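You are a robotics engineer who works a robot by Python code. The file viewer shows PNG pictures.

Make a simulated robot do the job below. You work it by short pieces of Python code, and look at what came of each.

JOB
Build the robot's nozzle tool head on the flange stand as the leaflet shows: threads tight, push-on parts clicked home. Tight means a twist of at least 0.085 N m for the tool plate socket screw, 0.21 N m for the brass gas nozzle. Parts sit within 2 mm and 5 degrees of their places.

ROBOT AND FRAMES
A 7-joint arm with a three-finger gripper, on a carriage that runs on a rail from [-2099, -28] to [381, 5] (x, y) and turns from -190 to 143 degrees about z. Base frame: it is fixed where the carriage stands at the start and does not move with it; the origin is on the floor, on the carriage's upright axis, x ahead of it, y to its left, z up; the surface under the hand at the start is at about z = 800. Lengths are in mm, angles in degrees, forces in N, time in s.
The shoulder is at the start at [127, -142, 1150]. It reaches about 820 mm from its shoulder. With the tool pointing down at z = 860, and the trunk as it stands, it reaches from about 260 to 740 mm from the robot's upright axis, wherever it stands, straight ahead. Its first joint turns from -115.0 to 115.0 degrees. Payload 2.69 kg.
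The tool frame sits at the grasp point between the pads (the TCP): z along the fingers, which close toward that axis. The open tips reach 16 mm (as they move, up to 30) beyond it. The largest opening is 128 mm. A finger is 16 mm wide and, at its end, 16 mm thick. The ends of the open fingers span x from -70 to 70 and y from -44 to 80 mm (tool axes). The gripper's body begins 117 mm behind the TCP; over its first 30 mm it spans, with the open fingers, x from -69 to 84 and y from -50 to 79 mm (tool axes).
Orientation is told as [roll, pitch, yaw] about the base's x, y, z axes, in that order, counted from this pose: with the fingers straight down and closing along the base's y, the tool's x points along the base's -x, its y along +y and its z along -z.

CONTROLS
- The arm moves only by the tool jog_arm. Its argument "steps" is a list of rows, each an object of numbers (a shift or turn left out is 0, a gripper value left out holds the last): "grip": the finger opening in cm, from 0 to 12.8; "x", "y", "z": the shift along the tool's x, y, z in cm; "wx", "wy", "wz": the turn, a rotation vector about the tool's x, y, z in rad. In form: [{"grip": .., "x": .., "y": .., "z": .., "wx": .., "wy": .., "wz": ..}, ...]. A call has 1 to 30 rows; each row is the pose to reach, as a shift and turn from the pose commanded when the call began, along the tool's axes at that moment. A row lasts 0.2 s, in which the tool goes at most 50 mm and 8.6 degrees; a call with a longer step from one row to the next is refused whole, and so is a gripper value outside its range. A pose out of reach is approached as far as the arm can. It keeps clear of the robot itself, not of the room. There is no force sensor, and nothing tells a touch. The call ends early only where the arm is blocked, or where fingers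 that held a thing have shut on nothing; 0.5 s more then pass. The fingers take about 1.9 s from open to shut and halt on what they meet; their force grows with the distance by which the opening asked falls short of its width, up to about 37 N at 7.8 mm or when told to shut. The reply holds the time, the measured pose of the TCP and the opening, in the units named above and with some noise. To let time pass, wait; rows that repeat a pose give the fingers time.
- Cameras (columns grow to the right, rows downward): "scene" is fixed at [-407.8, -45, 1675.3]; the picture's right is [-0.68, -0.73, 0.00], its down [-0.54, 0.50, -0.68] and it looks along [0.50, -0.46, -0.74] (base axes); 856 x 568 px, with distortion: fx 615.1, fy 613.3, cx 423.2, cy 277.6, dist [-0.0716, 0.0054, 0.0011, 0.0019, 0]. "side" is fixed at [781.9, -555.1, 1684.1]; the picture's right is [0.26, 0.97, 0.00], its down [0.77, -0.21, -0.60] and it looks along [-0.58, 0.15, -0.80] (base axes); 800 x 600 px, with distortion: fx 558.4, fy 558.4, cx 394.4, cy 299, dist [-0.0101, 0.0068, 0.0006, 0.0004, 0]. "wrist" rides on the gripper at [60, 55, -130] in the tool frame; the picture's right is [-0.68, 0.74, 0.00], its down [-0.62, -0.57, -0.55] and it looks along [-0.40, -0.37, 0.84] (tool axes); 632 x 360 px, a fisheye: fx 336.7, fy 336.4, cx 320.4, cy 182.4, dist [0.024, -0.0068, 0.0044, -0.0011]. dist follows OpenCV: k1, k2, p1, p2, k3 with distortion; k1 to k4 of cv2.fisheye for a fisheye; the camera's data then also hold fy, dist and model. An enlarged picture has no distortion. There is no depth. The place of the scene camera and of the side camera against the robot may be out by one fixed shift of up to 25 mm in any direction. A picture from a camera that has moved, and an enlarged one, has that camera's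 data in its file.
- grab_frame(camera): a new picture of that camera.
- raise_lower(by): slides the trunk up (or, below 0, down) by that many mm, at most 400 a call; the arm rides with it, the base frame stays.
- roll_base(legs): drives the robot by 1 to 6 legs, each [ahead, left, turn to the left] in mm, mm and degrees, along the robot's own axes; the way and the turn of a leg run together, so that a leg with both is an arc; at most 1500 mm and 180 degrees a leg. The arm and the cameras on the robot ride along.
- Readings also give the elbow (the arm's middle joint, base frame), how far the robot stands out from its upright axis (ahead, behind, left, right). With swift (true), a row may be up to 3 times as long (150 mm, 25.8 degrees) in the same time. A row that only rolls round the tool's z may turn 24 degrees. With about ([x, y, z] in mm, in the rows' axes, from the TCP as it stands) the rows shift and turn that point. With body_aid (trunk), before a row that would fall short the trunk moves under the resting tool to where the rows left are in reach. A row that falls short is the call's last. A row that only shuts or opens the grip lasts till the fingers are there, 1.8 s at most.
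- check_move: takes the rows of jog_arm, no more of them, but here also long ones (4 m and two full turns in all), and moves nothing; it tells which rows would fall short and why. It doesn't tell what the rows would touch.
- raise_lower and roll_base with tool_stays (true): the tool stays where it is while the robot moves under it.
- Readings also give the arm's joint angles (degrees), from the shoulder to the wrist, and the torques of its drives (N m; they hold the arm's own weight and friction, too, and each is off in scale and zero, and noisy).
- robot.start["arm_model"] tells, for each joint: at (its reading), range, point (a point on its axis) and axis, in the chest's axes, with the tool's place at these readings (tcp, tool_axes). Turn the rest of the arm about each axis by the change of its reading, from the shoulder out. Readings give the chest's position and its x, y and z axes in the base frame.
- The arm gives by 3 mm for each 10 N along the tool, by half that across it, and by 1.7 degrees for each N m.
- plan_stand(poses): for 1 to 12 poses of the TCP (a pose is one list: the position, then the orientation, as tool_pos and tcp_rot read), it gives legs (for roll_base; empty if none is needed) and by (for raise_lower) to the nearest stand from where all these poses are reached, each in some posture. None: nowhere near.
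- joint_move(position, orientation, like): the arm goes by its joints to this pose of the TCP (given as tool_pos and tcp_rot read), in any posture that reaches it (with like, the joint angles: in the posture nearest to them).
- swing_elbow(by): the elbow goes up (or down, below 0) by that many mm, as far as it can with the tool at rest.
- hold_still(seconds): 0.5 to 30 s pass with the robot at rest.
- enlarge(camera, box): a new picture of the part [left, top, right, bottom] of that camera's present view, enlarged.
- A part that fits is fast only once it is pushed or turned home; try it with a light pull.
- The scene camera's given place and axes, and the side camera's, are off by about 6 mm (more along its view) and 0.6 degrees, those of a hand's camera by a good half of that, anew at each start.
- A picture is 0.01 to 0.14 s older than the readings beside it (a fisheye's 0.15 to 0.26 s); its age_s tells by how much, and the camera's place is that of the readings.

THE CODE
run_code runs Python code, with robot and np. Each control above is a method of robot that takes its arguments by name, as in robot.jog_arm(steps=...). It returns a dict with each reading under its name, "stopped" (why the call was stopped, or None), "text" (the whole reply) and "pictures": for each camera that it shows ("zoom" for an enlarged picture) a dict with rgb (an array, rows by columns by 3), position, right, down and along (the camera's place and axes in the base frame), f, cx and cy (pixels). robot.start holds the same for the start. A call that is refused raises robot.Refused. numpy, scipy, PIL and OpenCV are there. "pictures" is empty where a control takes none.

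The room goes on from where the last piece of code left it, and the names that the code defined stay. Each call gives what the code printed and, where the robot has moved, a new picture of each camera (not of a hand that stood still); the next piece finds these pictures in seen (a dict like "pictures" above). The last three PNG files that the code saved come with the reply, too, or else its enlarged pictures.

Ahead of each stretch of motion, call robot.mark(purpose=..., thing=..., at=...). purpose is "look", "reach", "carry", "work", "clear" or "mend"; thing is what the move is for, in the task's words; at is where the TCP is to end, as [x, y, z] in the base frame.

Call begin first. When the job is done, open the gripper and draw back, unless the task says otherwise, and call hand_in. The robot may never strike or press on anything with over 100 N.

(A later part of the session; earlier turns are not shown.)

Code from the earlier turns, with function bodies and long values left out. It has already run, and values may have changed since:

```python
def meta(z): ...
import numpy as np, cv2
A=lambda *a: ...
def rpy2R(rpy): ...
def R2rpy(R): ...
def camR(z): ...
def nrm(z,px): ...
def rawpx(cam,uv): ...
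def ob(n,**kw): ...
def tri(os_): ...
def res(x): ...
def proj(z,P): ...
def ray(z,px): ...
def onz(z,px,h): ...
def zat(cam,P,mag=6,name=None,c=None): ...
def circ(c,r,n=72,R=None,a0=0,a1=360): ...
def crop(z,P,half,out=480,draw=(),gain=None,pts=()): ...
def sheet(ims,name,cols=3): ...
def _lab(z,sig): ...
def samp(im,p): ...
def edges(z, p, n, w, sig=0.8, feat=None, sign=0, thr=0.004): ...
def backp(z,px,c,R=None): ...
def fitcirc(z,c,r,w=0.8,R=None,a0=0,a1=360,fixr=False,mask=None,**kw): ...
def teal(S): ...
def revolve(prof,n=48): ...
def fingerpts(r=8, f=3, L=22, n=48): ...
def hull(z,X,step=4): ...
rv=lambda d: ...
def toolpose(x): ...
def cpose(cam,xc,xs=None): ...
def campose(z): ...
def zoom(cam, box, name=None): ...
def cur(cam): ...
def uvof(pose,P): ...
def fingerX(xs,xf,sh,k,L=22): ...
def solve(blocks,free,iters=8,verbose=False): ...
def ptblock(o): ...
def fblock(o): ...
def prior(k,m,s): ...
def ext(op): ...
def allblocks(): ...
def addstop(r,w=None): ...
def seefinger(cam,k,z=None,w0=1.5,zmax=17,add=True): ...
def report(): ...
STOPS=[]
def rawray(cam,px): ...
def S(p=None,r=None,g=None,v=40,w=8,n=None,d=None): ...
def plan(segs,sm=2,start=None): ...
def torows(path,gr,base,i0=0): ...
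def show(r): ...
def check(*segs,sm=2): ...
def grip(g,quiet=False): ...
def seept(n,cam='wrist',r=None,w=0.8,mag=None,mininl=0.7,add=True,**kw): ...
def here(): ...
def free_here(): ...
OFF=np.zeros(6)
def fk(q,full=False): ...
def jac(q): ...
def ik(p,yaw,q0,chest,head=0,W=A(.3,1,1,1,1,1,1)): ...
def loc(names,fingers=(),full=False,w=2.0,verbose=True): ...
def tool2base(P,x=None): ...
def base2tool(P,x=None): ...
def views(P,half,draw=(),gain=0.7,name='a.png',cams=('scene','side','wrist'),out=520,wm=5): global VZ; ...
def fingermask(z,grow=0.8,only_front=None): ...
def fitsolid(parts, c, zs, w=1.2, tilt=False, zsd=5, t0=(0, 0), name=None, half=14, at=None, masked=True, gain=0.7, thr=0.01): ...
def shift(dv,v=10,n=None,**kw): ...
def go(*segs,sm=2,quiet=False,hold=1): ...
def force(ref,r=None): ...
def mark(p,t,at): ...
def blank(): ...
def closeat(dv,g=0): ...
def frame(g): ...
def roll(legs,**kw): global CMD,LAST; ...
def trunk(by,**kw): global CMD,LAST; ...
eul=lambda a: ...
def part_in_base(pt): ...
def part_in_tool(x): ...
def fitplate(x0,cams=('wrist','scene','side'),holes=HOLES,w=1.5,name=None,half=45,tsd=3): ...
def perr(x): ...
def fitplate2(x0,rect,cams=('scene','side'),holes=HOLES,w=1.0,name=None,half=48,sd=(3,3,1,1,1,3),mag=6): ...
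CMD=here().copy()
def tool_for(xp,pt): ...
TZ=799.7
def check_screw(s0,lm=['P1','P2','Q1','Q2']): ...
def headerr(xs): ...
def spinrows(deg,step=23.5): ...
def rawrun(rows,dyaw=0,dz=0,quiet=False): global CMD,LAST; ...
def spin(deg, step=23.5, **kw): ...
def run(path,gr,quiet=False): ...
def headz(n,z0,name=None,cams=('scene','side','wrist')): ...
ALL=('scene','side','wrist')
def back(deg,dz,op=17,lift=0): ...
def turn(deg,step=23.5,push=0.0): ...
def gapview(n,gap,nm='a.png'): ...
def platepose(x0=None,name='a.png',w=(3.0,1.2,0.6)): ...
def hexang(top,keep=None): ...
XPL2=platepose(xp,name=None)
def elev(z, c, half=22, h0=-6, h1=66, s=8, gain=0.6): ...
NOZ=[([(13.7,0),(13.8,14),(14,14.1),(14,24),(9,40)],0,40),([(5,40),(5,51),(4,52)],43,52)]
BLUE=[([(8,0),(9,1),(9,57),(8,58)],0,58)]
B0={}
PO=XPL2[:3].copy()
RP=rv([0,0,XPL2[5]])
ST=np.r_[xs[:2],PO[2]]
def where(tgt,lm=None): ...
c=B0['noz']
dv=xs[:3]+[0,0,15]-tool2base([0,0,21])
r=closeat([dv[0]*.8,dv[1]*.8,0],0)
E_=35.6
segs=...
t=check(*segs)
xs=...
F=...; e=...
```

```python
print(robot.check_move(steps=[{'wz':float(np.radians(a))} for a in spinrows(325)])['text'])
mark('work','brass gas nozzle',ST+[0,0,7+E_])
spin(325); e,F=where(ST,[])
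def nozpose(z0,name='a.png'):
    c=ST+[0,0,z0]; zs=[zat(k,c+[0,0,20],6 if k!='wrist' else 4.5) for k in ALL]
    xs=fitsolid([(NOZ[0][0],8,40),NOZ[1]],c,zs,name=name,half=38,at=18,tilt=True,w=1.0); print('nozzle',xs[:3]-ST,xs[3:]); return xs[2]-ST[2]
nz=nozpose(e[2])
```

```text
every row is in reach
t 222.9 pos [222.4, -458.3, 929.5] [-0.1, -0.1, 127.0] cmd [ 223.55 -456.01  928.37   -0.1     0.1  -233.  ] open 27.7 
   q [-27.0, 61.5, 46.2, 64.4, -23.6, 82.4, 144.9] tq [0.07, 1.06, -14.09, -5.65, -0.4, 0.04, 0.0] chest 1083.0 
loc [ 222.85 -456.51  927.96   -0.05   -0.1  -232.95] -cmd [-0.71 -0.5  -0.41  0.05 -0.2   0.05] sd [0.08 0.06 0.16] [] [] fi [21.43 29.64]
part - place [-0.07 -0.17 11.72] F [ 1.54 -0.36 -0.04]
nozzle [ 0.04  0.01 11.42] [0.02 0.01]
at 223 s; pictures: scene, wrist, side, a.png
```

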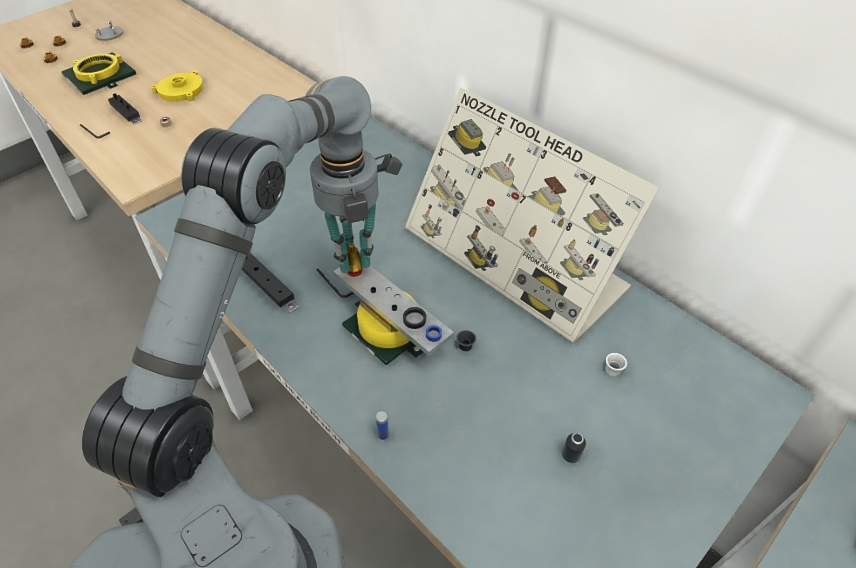

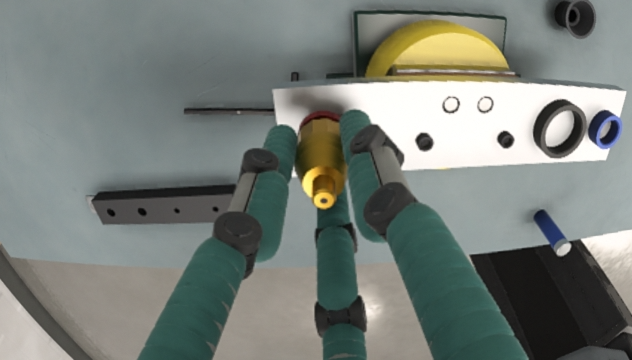

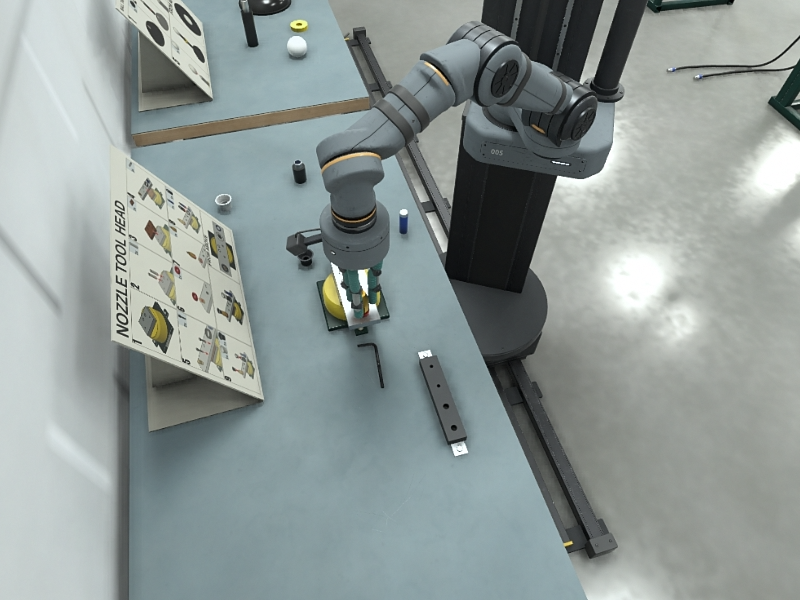

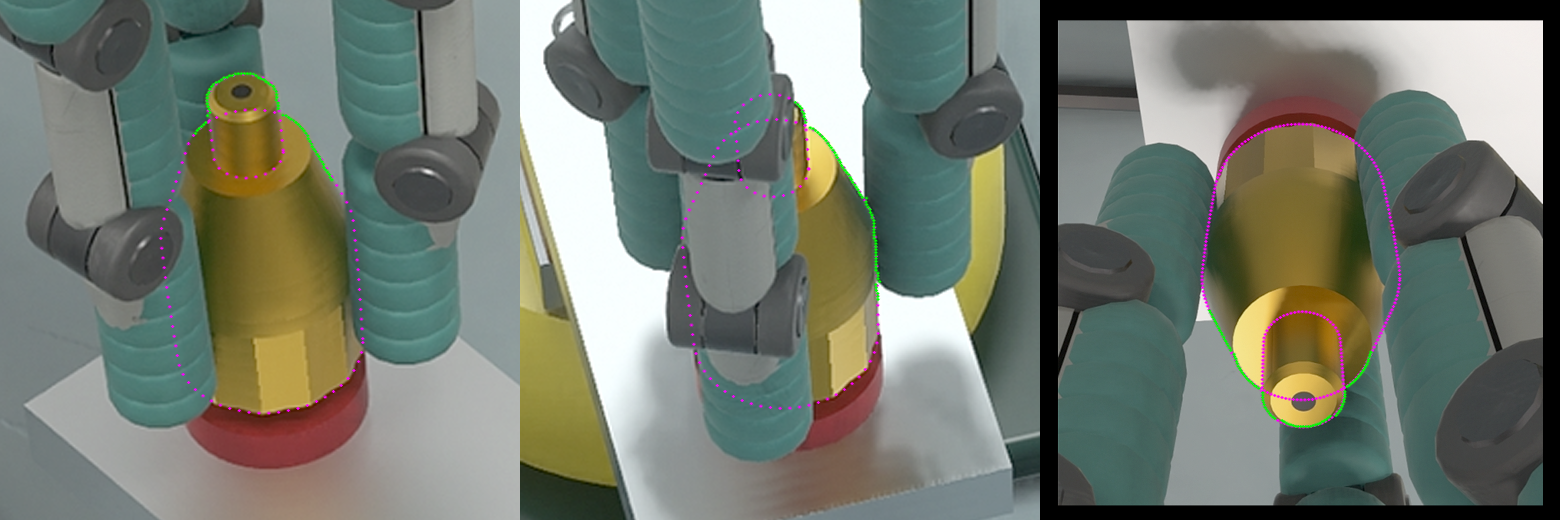

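```python
b=325
for i in range(3):
    back(b,-0.7 if i else -0.1,op=36); turn(335,push=0.7); b=335
    loc([],fingers=ALL); nz=nozpose(nz-1.4)
    if LAST['joint torques'][6]>0.12: break
```

```text
t 227.0 pos [222.1, -457.6, 927.6] [0.0, 0.3, 92.4] cmd [ 223.55 -456.01  928.27   -0.1     0.1    92.  ] open 35.4 
   q [9.0, 15.4, 33.0, 90.0, -18.4, 66.5, -164.7] tq [0.27, -0.45, -13.22, -6.1, -0.11, 0.06, -0.09] chest 1082.6 
t 232.1 pos [221.7, -457.7, 925.1] [0.1, 0.3, 117.0] cmd [ 223.55 -456.01  927.57   -0.1     0.1  -243.  ] open 27.8 
   q [-28.5, 63.3, 46.8, 63.8, -23.5, 82.1, 154.7] tq [0.27, 0.06, -18.52, -7.74, -0.06, -0.29, -0.15] chest 1083.1 
loc [ 222.82 -456.44  925.16    0.03    0.22 -242.96] -cmd [-0.73 -0.43 -2.4   0.13  0.12  0.04] sd [0.08 0.07 0.17] [] [] fi [21.62 29.6 ]
nozzle [ 0.09 -0.11 10.2 ] [ 0.03 -0.15]
t 236.9 pos [223.1, -457.4, 924.7] [-0.1, 0.2, 92.2] cmd [ 223.55 -456.01  926.87   -0.1     0.1    92.  ] open 36.0 
   q [9.4, 14.7, 33.3, 90.2, -18.1, 66.2, -164.1] tq [-0.19, 0.31, -13.35, -5.69, -0.05, -0.1, -0.01] chest 1083.3 
t 242.0 pos [223.1, -457.1, 923.5] [-0.2, 0.0, 117.1] cmd [ 223.55 -456.01  926.17   -0.1     0.1  -243.  ] open 26.9 
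   q [-29.5, 64.4, 47.7, 62.4, -23.7, 82.8, 154.2] tq [0.26, -0.49, -18.64, -7.8, 0.23, 0.02, -0.17] chest 1083.4 
loc [ 222.86 -456.58  923.55   -0.11    0.04 -242.87] -cmd [-0.69 -0.58 -2.62 -0.01 -0.06  0.13] sd [0.08 0.06 0.16] [] [] fi [21.31 29.55]
nozzle [ 0.24 -0.07  8.76] [ 0.07 -0.31]
t 246.8 pos [223.2, -455.2, 924.4] [0.1, 0.1, 91.8] cmd [ 223.55 -456.01  925.47   -0.1     0.1    92.  ] open 35.6 
   q [7.5, 17.4, 33.6, 90.0, -18.1, 66.1, -164.7] tq [-0.16, 0.38, -13.28, -5.66, 0.0, -0.12, -0.02] chest 1084.8 
t 251.8 pos [223.5, -455.4, 922.9] [0.0, 0.1, 117.0] cmd [ 223.55 -456.01  924.77   -0.1     0.1  -243.  ] open 27.1 
   q [-28.6, 63.4, 47.1, 63.8, -23.4, 81.6, 154.9] tq [-0.01, -0.67, -17.19, -7.14, -0.24, -0.08, -0.09] chest 1082.9 
loc [ 222.9  -456.46  922.6     0.03    0.13 -242.96] -cmd [-0.65 -0.46 -2.17  0.13  0.03  0.04] sd [0.08 0.06 0.16] [] [] fi [21.23 29.59]
nozzle [ 0.13 -0.05  7.39] [ 0.03 -0.15]
at 252 s; pictures: scene, wrist, side, a.png
```

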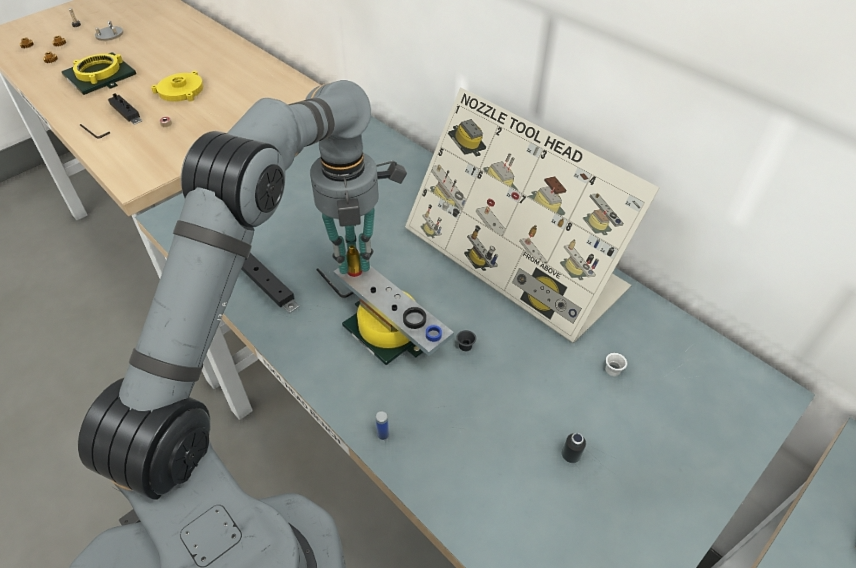

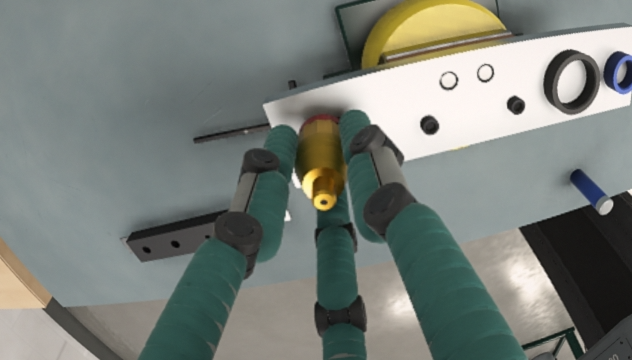

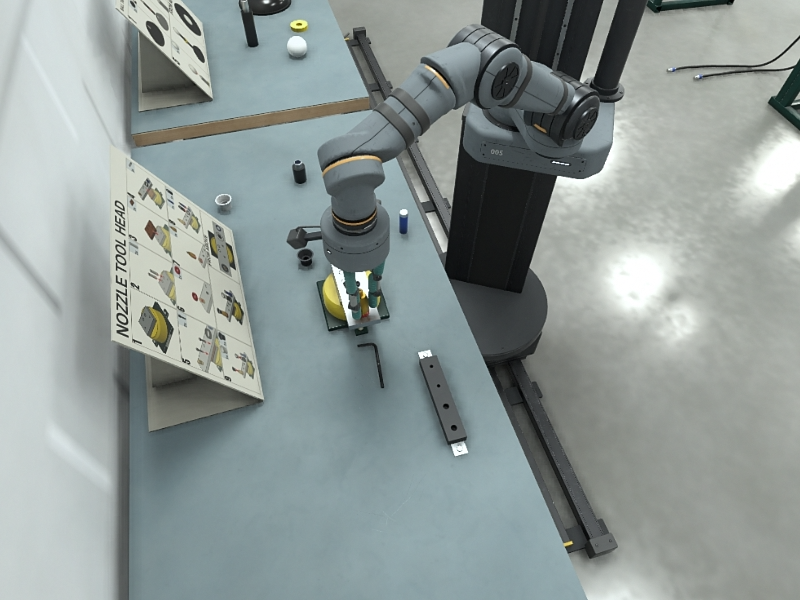

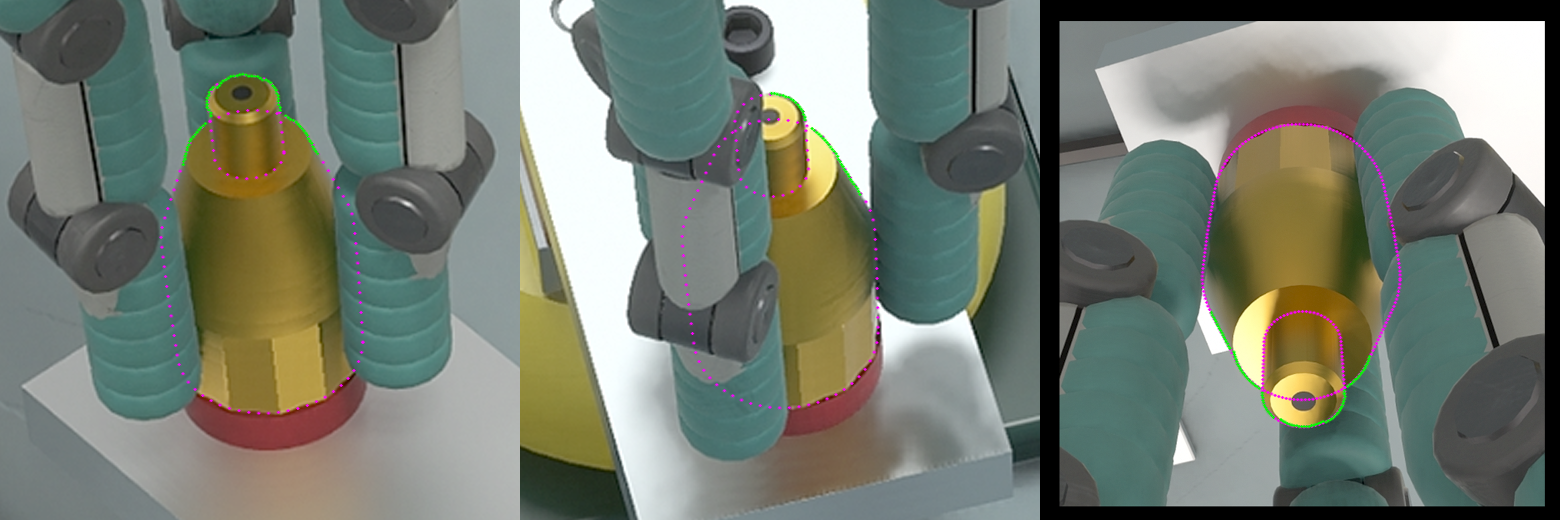

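```python
back(335,-0.3,op=36); turn(95,push=0.5); ims=[]
def snap(): z=zat('wrist',tool2base([0,0,28])); ims.append(crop(z,tool2base([0,0,28]),18,out=300,gain=.8))
snap()
for i in range(6):
    spin(12,6); snap()
    if LAST['joint torques'][6]>0.33: break
loc([],fingers=ALL); nz=nozpose(7,'b.png'); sheet(ims,'a.png',4)
```

```text
t 256.7 pos [223.9, -455.8, 923.4] [0.0, 0.3, 92.0] cmd [ 223.55 -456.01  924.47   -0.1     0.1    92.  ] open 34.9 
   q [9.2, 15.0, 33.4, 90.5, -18.1, 65.7, -164.0] tq [-0.12, 0.32, -13.33, -5.76, -0.01, -0.1, -0.02] chest 1082.9 
t 259.3 pos [223.5, -455.6, 922.8] [0.1, 0.1, -3.1] cmd [ 223.55 -456.01  923.97   -0.1     0.1    -3.  ] open 27.0 
   q [-3.1, 31.7, 36.2, 85.1, -19.1, 69.1, -74.4] tq [-0.34, 0.37, -14.32, -7.38, 0.15, -0.61, 0.0] chest 1081.7 
t 260.1 pos [223.5, -455.6, 922.8] [0.1, 0.1, -14.9] cmd [ 223.55 -456.01  923.97   -0.1     0.1   -15.  ] open 27.0 
   q [-4.3, 33.4, 36.5, 84.5, -19.2, 69.5, -63.2] tq [-0.18, 0.58, -14.31, -6.21, 0.17, -0.21, 0.2] chest 1081.7 
t 261.0 pos [223.4, -455.6, 922.7] [0.0, 0.0, -26.4] cmd [ 223.55 -456.01  923.97   -0.1     0.1   -27.  ] open 27.0 
   q [-5.7, 35.2, 36.7, 84.2, -19.0, 69.4, -52.2] tq [0.26, 0.71, -14.44, -6.03, 0.41, -0.02, 0.42] chest 1081.7 
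loc [ 222.92 -456.58  922.34    0.02   -0.04  -26.35] -cmd [-0.63 -0.58 -1.63  0.12 -0.14  0.65] sd [0.08 0.06 0.17] [] [] fi [21.31 29.61]
nozzle [ 0.01 -0.29  6.92] [-0.15  0.09]
at 261 s; pictures: scene, wrist, side, b.png, a.png
```

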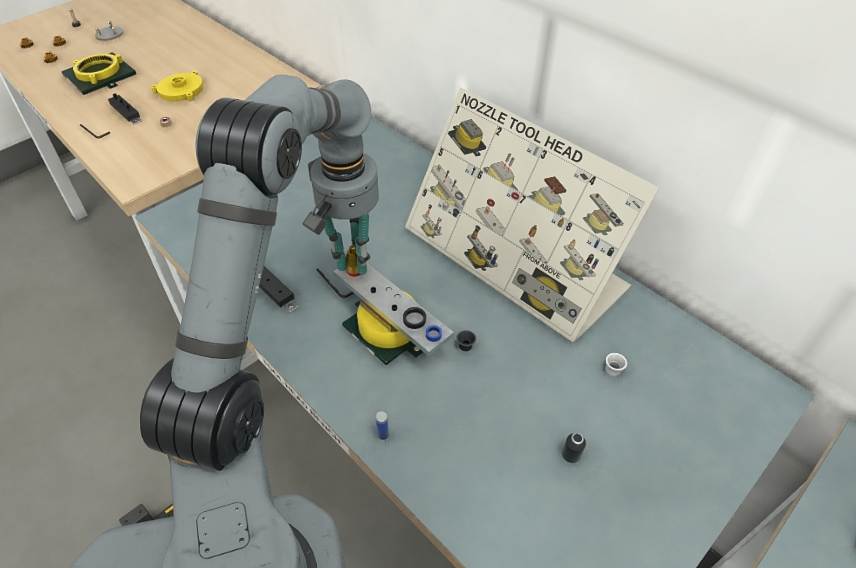

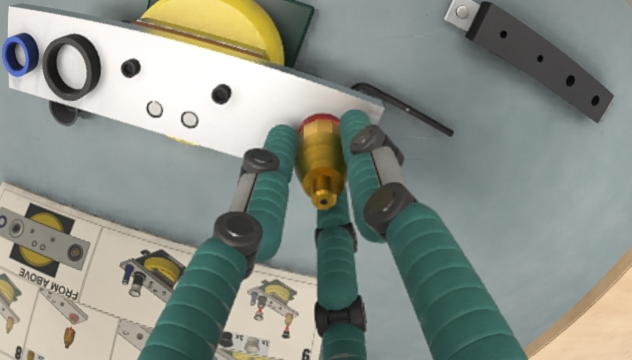

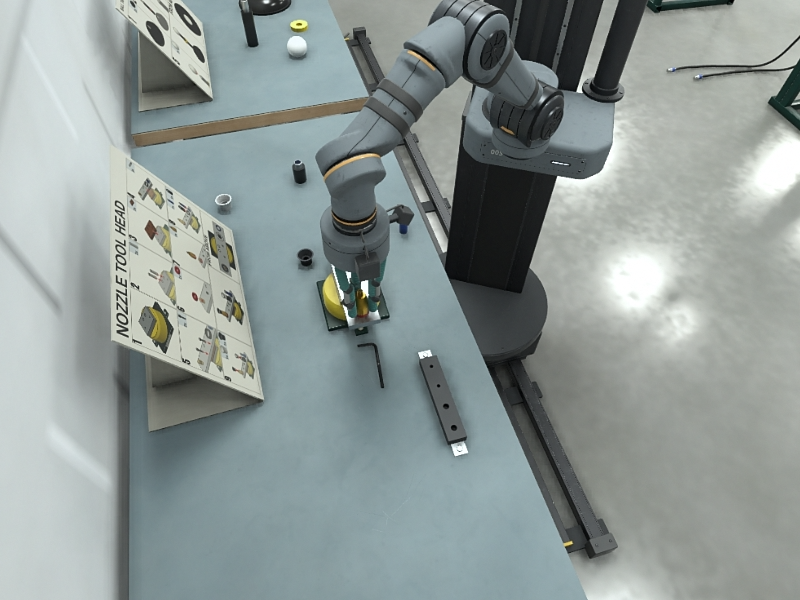

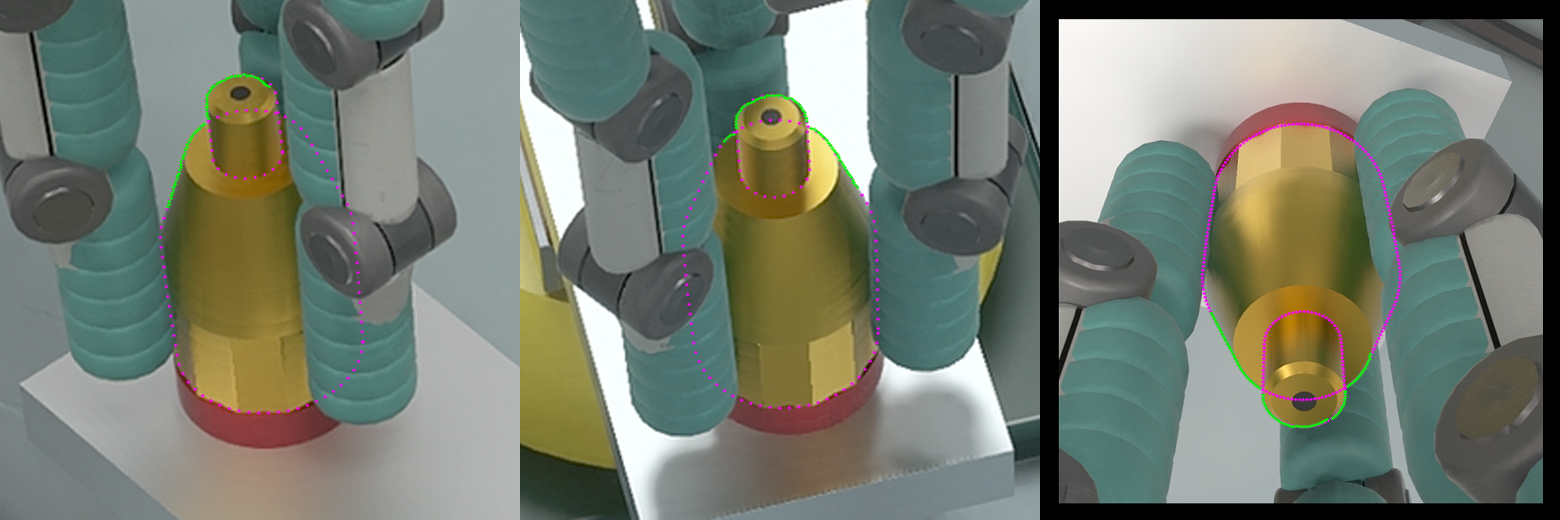

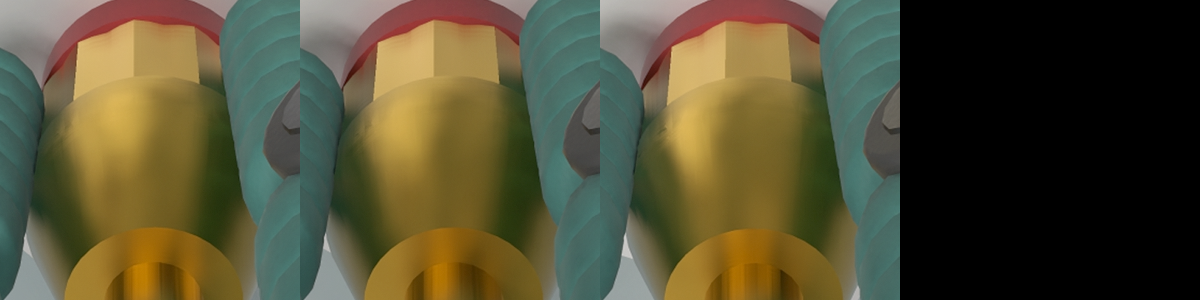

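```python
mark('clear','brass gas nozzle',ST+[0,0,105])
grip(38)
c=B0['blue'].copy(); c[2]=TZ; E_=65.0; OFF[:3]=[-0.5,-0.9,-1.0]
mark('reach','blue cylinder',c+[0,0,E_])
segs=[S(d=[0,0,62],v=22),S(ST+[-60,30,105],v=35),S(c+[12,-8,135],-25,v=42,g=34),S(c+[0,0,105],v=22),S(c+[0,0,E_],v=14)]
t=check(*segs)
if 'every row' in t:
    go(*segs,hold=2); loc([],fingers=ALL)
    zs=[z for z in [zat(k,c+[0,0,30],6 if k!='wrist' else 4.5) for k in ALL] if z is not None]
    xs=fitsolid(BLUE,c,zs,name='a.png',half=36,at=30); print(xs[:3]-c, base2tool(xs[:3]+[0,0,48]))
```

```text
t 261.5 pos [223.5, -455.6, 922.8] [0.0, -0.1, -26.9] cmd [ 223.55 -456.01  923.97   -0.1     0.1   -27.  ] open 37.5 
   q [-5.7, 35.3, 36.7, 84.2, -19.0, 69.4, -51.7] tq [-0.18, 0.41, -13.64, -6.12, -0.03, 0.0, -0.02] chest 1081.7 
17 rows: every row is in reach
t 265.4 pos [-17.8, -310.6, 865.0] [0.3, -0.2, -25.3] cmd [ -17.75 -311.11  865.7     0.      0.    -25.  ] open 34.5 
   q [-19.0, 88.2, 19.1, 137.0, -6.8, 28.0, -81.2] tq [-0.12, 0.2, -8.5, -3.53, 0.0, -0.07, -0.01] chest 1083.2 
loc [ -17.6  -311.25  864.25    0.31   -0.13  -25.26] -cmd [ 0.16 -0.13 -1.45  0.31 -0.13 -0.26] sd [0.08 0.06 0.17] [] [] fi [25.28 29.98]
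[ 0.23 -0.21 -0.14] [ 0.01 -1.15 16.68]
at 265 s; pictures: scene, wrist, side, a.png
```

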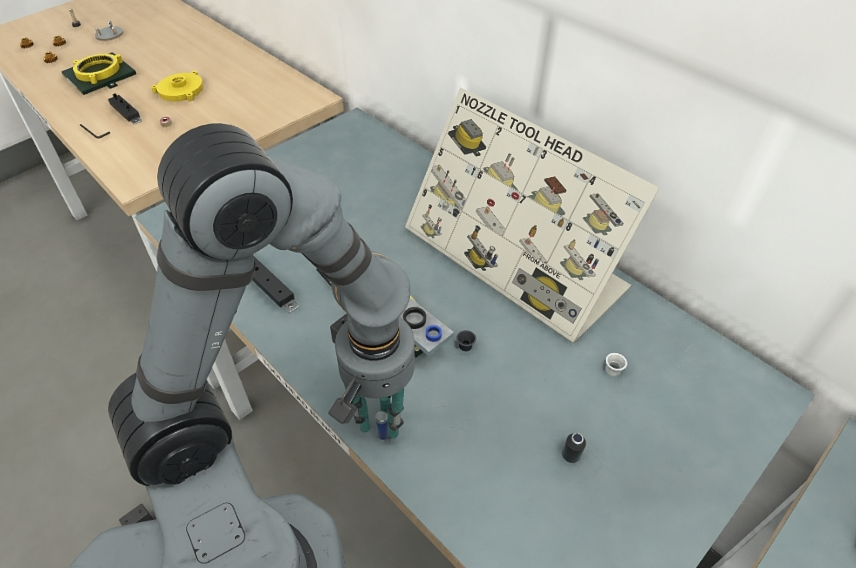

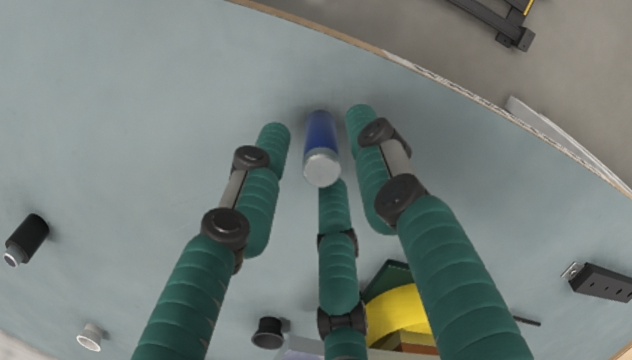

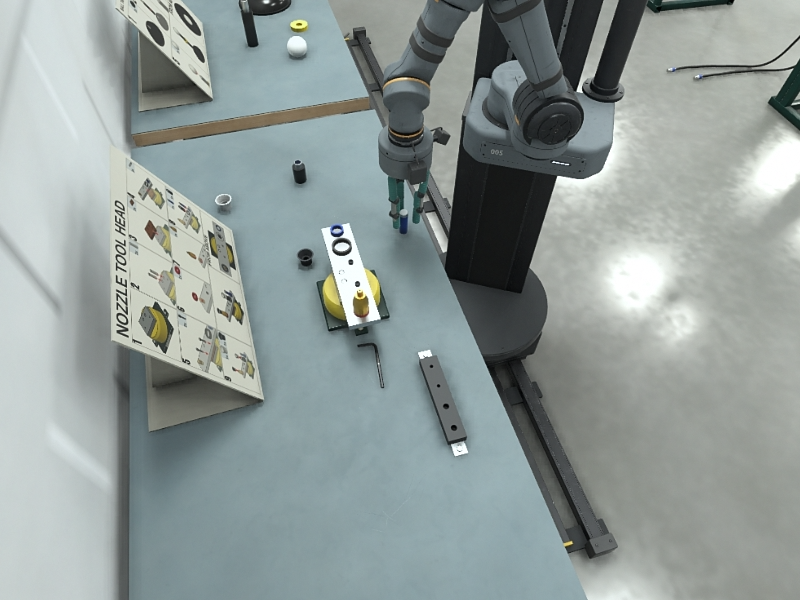

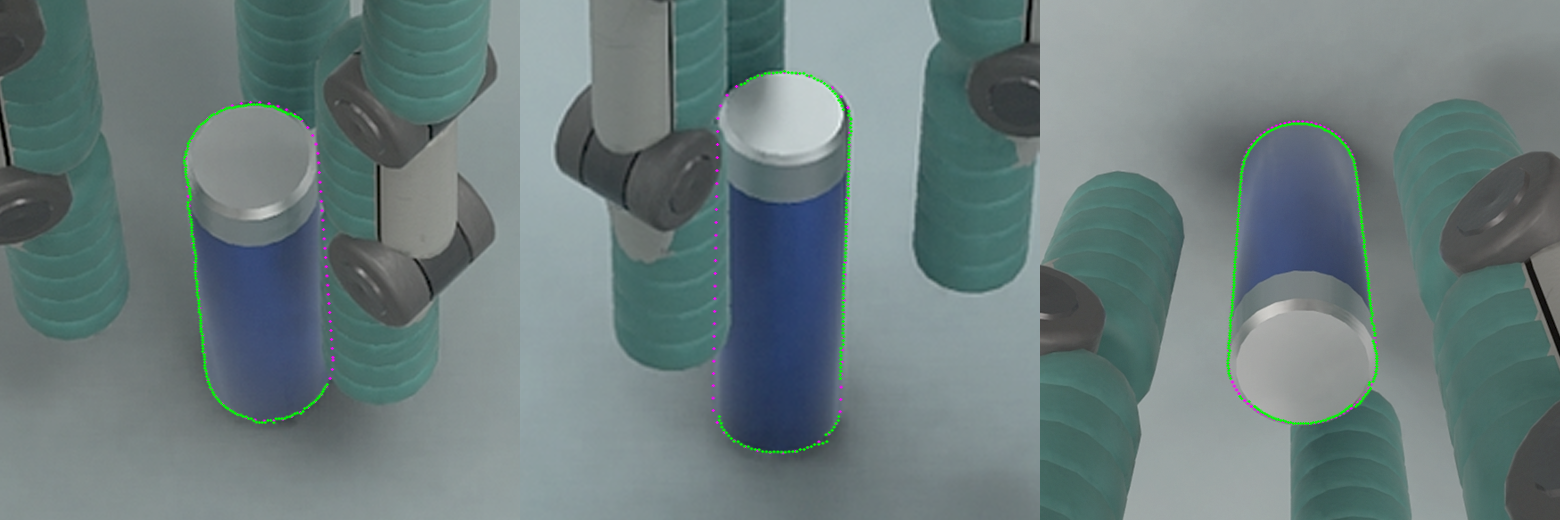

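```python
XPL3=platepose(XPL2,name=None)
SK={}; ims=[]
for n,u,ro in (('blue',-112,13.3),('blk',-68,18.8)):
    p=PO+RP@A(u,0,0); zs=[zat(k,p+[0,0,5]) for k in ('scene','side')]
    x_=fitsolid([([(ro,0),(ro,10)],0,10)],p,zs,zsd=.3); print(n,x_[:3]-p); SK[n]=np.r_[x_[:2],PO[2]]
    ims+=[crop(z,p+[0,0,5],ro+5,out=400,gain=.5,draw=[circ(SK[n]+[0,0,10],ro,24),circ(SK[n]+[0,0,9.2],ro-4,24),circ(SK[n],ro-4,40)]) for z in zs]
sheet(ims,'b.png',4)
dv=xs[:3]+[0,0,48]-tool2base([0,0,16.7]); r=closeat([dv[0]*.8,dv[1]*.8,0],0); assert 15<r['opening']<20
E_=64.6; tg=SK['blue']; OFF[:3]=[-0.3,-0.4,-1.3]
mark('carry','blue cylinder',tg+[0,0,E_])
segs=[S(d=[0,0,20],v=12),S(c+[6,-20,905-TZ+E_],v=35),S(tg+[0,0,E_+28],v=30),S(tg+[0,0,E_+10+3],v=8)]
t=check(*segs)
if 'every row' in t:
    go(*segs,hold=2); loc([],fingers=ALL)
    e=tool2base([0,0,E_]); zs=[zat(k,e+[0,0,25],6 if k!='wrist' else 4.5) for k in ALL]
    xs=fitsolid(BLUE,e,zs,name='a.png',half=38,at=22,tilt=True,w=1.2); tp=base2tool(xs[:3]); print(xs[:3]-tg,xs[3:],tp); ref=len(STOPS)-1
```

```text
plate [ 0.91  0.19 21.22 -0.06 -0.02  0.32]
blue [-0.01 -0.15 -0.15]
blk [0.09 0.01 0.12]
t 266.5 pos [-16.8, -312.9, 863.1] [0.3, -0.1, -25.3] cmd [ -18.15 -311.94  865.7     0.      0.    -25.  ] open 17.6 
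   q [-19.0, 88.0, 19.5, 136.8, -6.7, 27.8, -81.1] tq [0.08, 0.18, -9.04, -3.8, -0.02, -0.01, -0.08] chest 1083.2 
13 rows: every row is in reach
t 269.6 pos [25.3, -459.9, 957.1] [0.3, -0.2, -25.3] cmd [  26.22 -460.03  959.47    0.      0.    -25.  ] open 17.6 
   q [-4.7, 62.3, 23.6, 98.6, -18.5, 68.1, -81.1] tq [0.23, -0.02, -11.8, -6.13, -0.05, 0.1, -0.1] chest 1083.2 
loc [  25.27 -460.39  957.76    0.34   -0.11  -25.28] -cmd [-0.95 -0.35 -1.7   0.34 -0.11 -0.28] sd [0.08 0.07 0.16] [] [] fi [16.25 28.74]
[-0.67  0.21 14.03] [0.09 0.22] [ 0.21 -0.23 63.17]
at 270 s; pictures: scene, wrist, side, b.png, a.png
```

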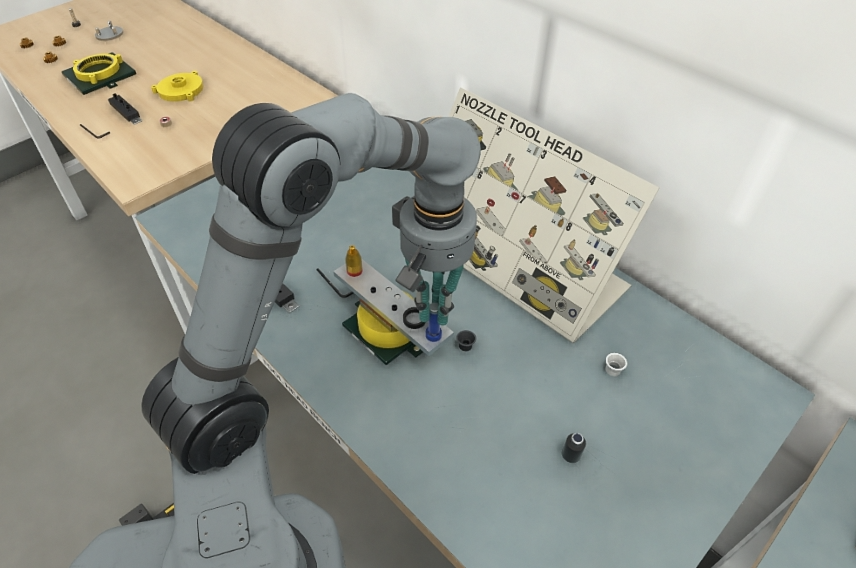

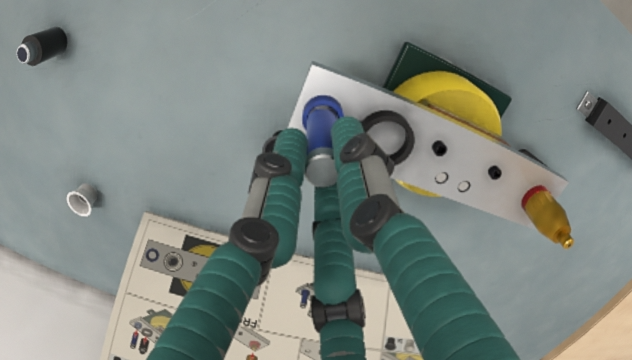

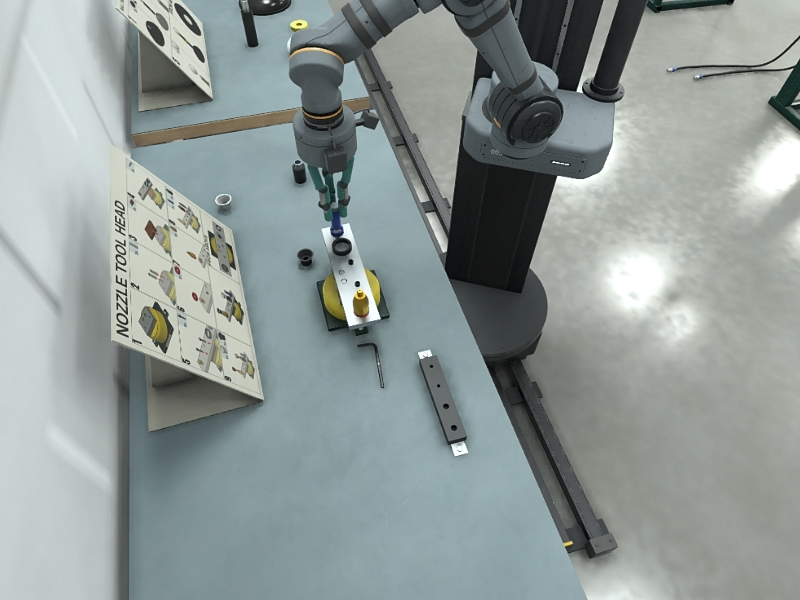

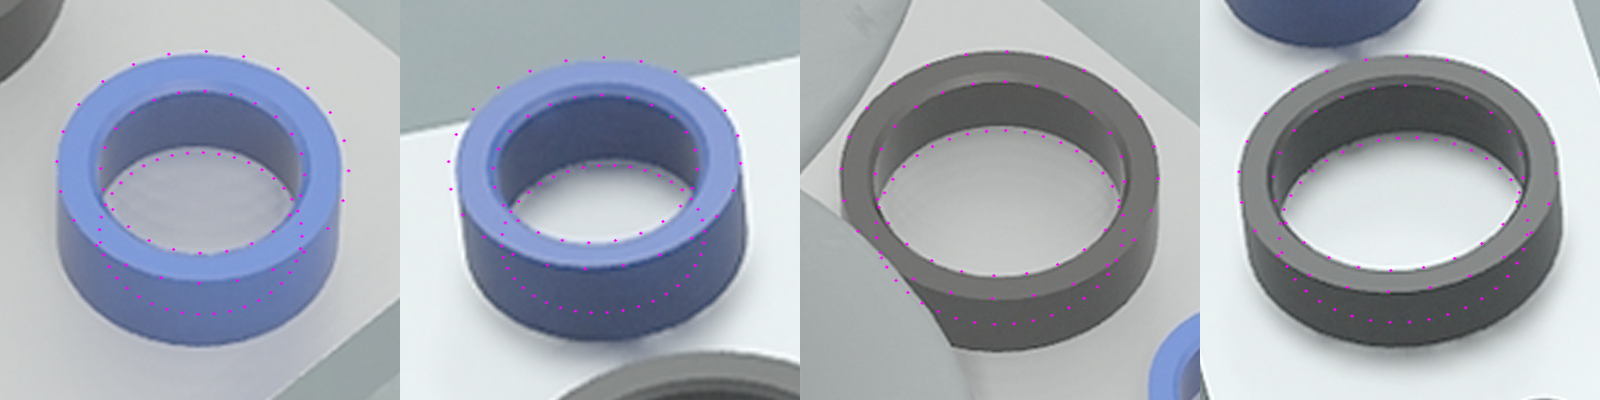

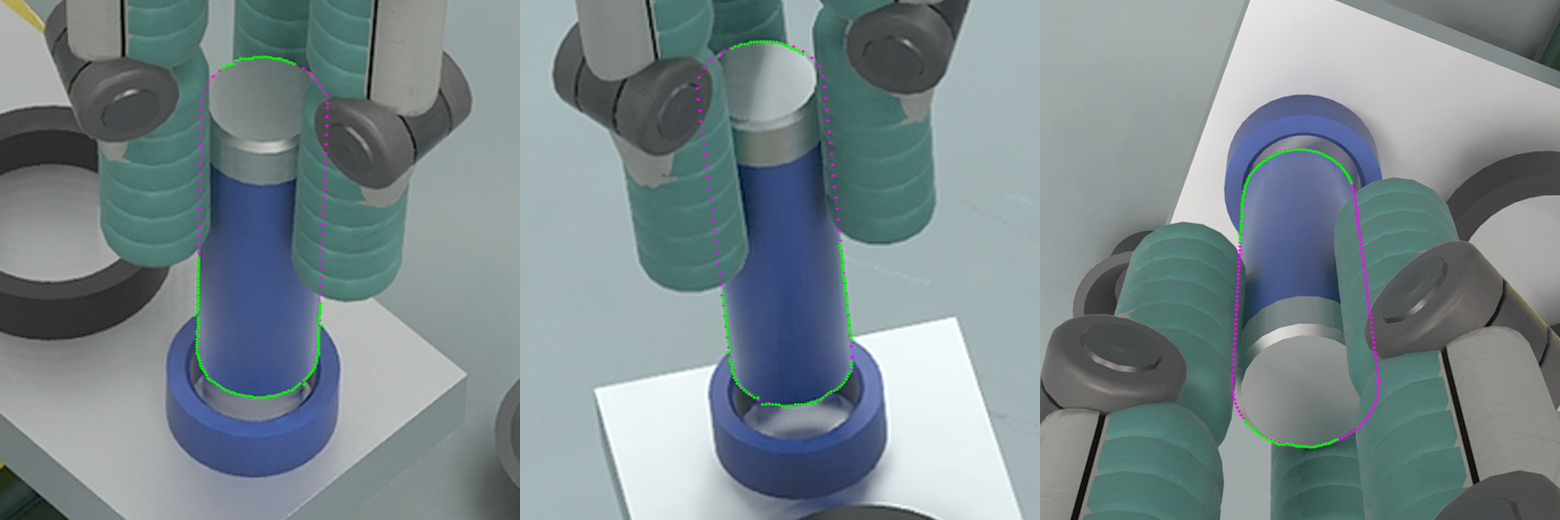

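```python
e=xs[:3]-tg
go(S(d=[-e[0]*.9,-e[1]*.9,-3],n=1),S(d=[0,0,-5],n=2),sm=1)
e,F=where(tg,[])
if e[2]<8:
    mark('work','blue cylinder',tg+[0,0,tp[2]])
    go(S(d=[-e[0]*.6,-e[1]*.6,-e[2]-0.0],n=3),sm=1); e,F=where(tg,[])
    go(S(d=[0,0,-4],n=2),sm=1); e,F=where(tg,[])
zs=[zat(k,tg+[0,0,25],6 if k!='wrist' else 4.5) for k in ALL]
xs=fitsolid([(BLUE[0][0],15,58)],tg+e,zs,name='a.png',half=38,at=25,tilt=True,w=1.0); print(xs[:3]-tg,xs[3:])
```

```text
t 270.8 pos [26.6, -461.0, 951.9] [0.3, -0.1, -25.3] cmd [  26.82 -460.22  951.47    0.      0.    -25.  ] open 17.6 
   q [-5.1, 62.6, 24.5, 99.1, -18.0, 66.5, -80.4] tq [0.33, 0.35, -12.15, -5.74, 0.17, -0.15, -0.13] chest 1083.2 
loc [  26.43 -460.88  950.13    0.3    -0.01  -25.27] -cmd [-0.39 -0.66 -1.34  0.3  -0.01 -0.27] sd [0.08 0.07 0.16] [] [] fi [16.28 28.81]
part - place [ 0.38 -0.27  6.4 ] F [-0.61  1.    0.82]
t 272.0 pos [25.5, -460.0, 945.1] [0.3, -0.2, -25.3] cmd [  26.59 -460.06  945.07    0.      0.    -25.  ] open 17.6 
   q [-5.3, 63.0, 25.0, 99.7, -17.5, 65.1, -80.2] tq [-0.1, 0.37, -11.12, -4.96, -0.01, -0.1, -0.06] chest 1083.2 
loc [  26.31 -460.7   944.78    0.29   -0.09  -25.3 ] -cmd [-0.28 -0.64 -0.29  0.29 -0.09 -0.3 ] sd [0.08 0.07 0.16] [] [] fi [16.25 28.75]
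part - place [ 0.33 -0.14  1.04] F [-0.11  0.54  3.54]
t 272.9 pos [25.8, -459.7, 943.8] [0.3, -0.3, -25.3] cmd [  26.59 -460.06  941.07    0.      0.    -25.  ] open 17.6 
   q [-5.4, 63.1, 25.2, 99.8, -17.3, 64.7, -80.1] tq [-0.07, -0.63, -8.9, -4.27, 0.45, -0.43, -0.12] chest 1082.5 
loc [  25.84 -460.25  943.78    0.31   -0.23  -25.31] -cmd [-0.75 -0.19  2.71  0.31 -0.23 -0.31] sd [0.08 0.07 0.16] [] [] fi [16.27 28.71]
part - place [0.01 0.27 0.04] F [-2.1   2.54 10.48]
[-2.97 -0.18  0.11] [-0.37  3.41]
at 273 s; pictures: scene, wrist, side, a.png
```

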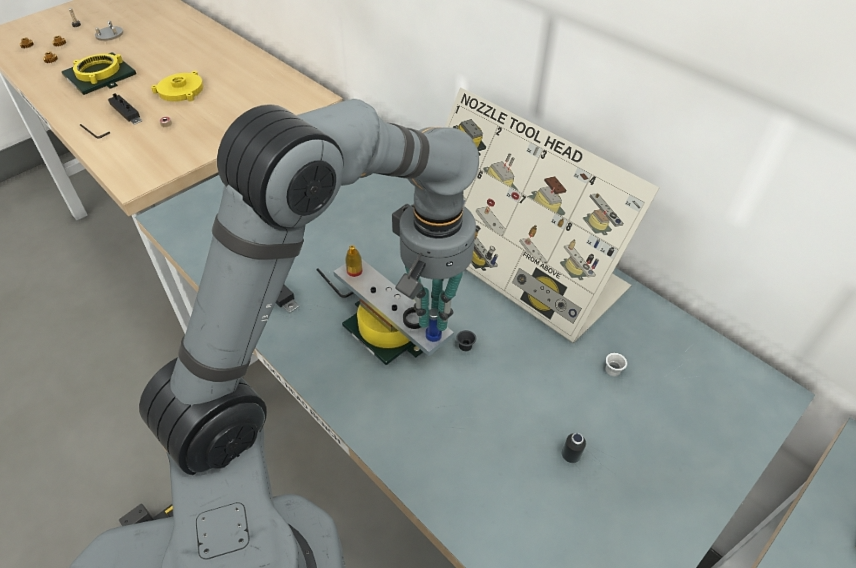

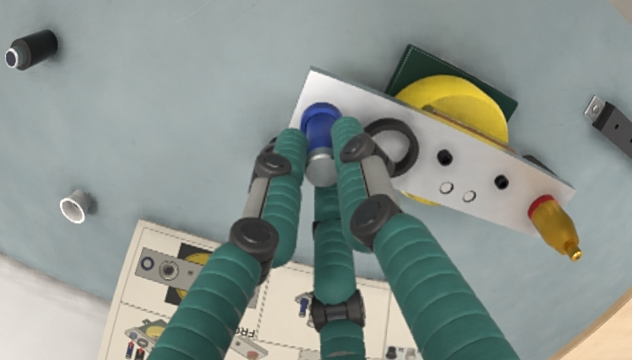

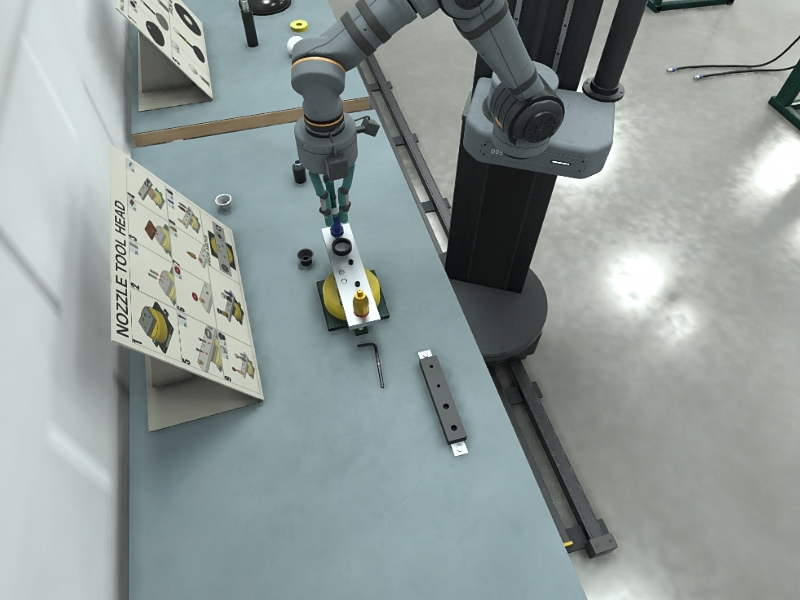

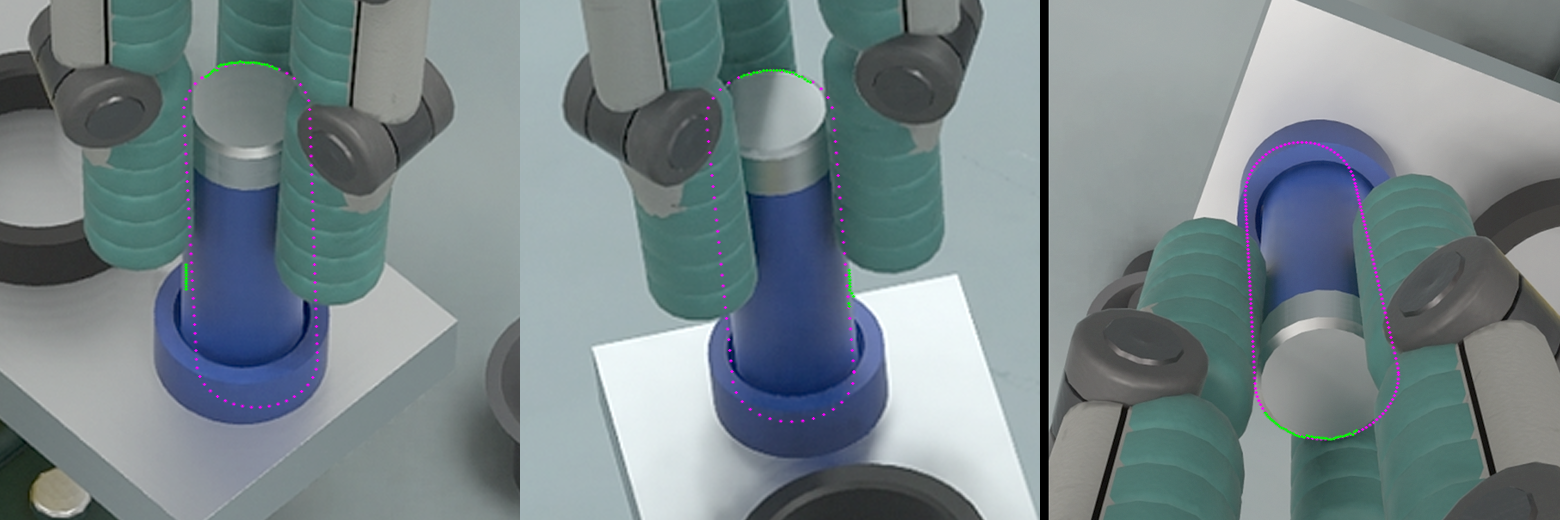

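```python
def pull(tg,off0,extra=1.8,lm=[]):
    go(S(d=[0,0,(here()-CMD)[2]-off0+extra],n=2),sm=1); return where(tg,lm)
e,F=pull(tg,-1.4); blank()
```

```text
t 273.8 pos [25.8, -459.8, 943.8] [0.3, -0.3, -25.3] cmd [  26.59 -460.06  946.98    0.      0.    -25.  ] open 17.6 
   q [-5.3, 63.1, 25.0, 100.0, -17.3, 64.8, -80.2] tq [-0.52, -0.88, -12.6, -7.05, 0.4, -0.25, -0.05] chest 1082.4 
loc [  25.87 -460.29  943.79    0.33   -0.2   -25.3 ] -cmd [-0.73 -0.23 -3.19  0.33 -0.2  -0.3 ] sd [0.08 0.07 0.16] [] [] fi [16.27 28.72]
part - place [0.02 0.26 0.06] F [-2.12  2.02 -1.11]
at 274 s; pictures: scene, wrist, side, n.png
```

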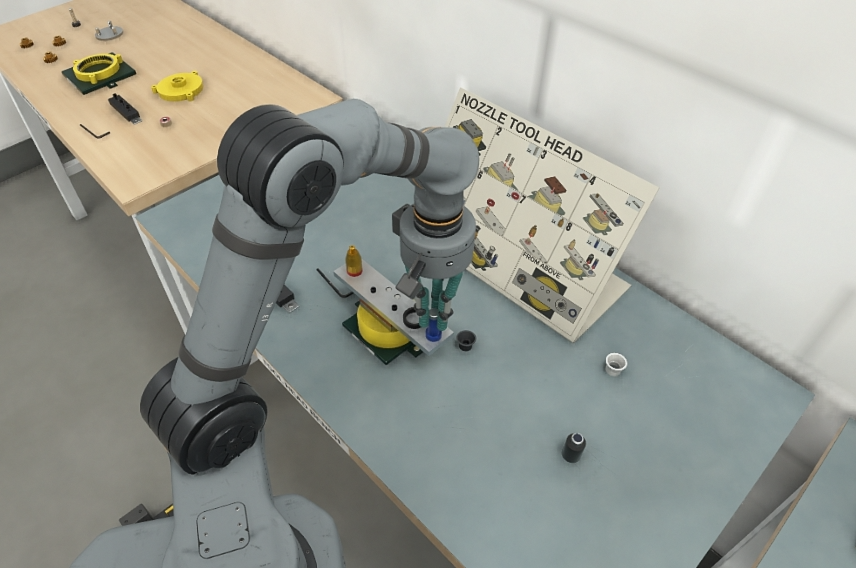

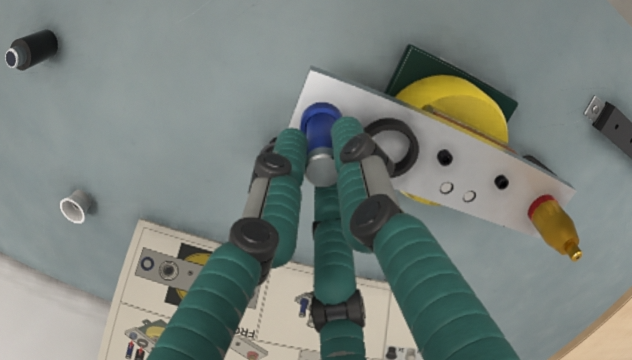

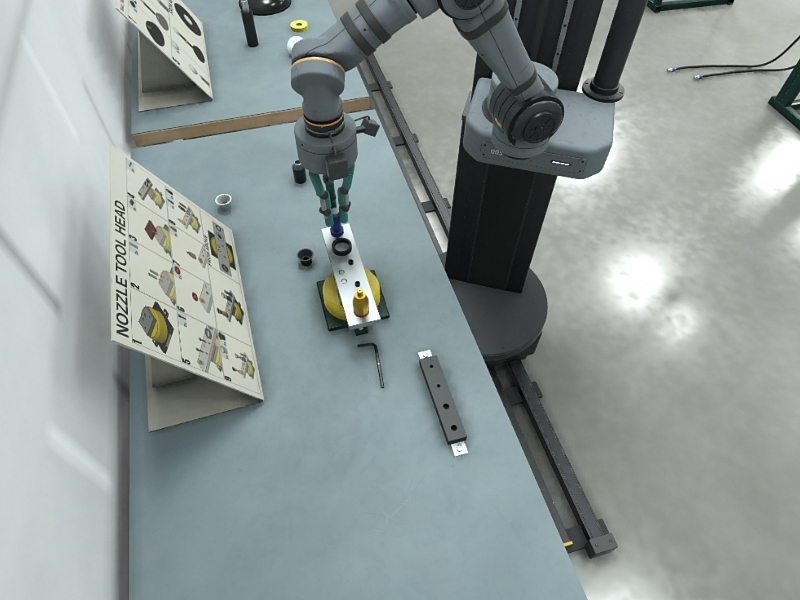

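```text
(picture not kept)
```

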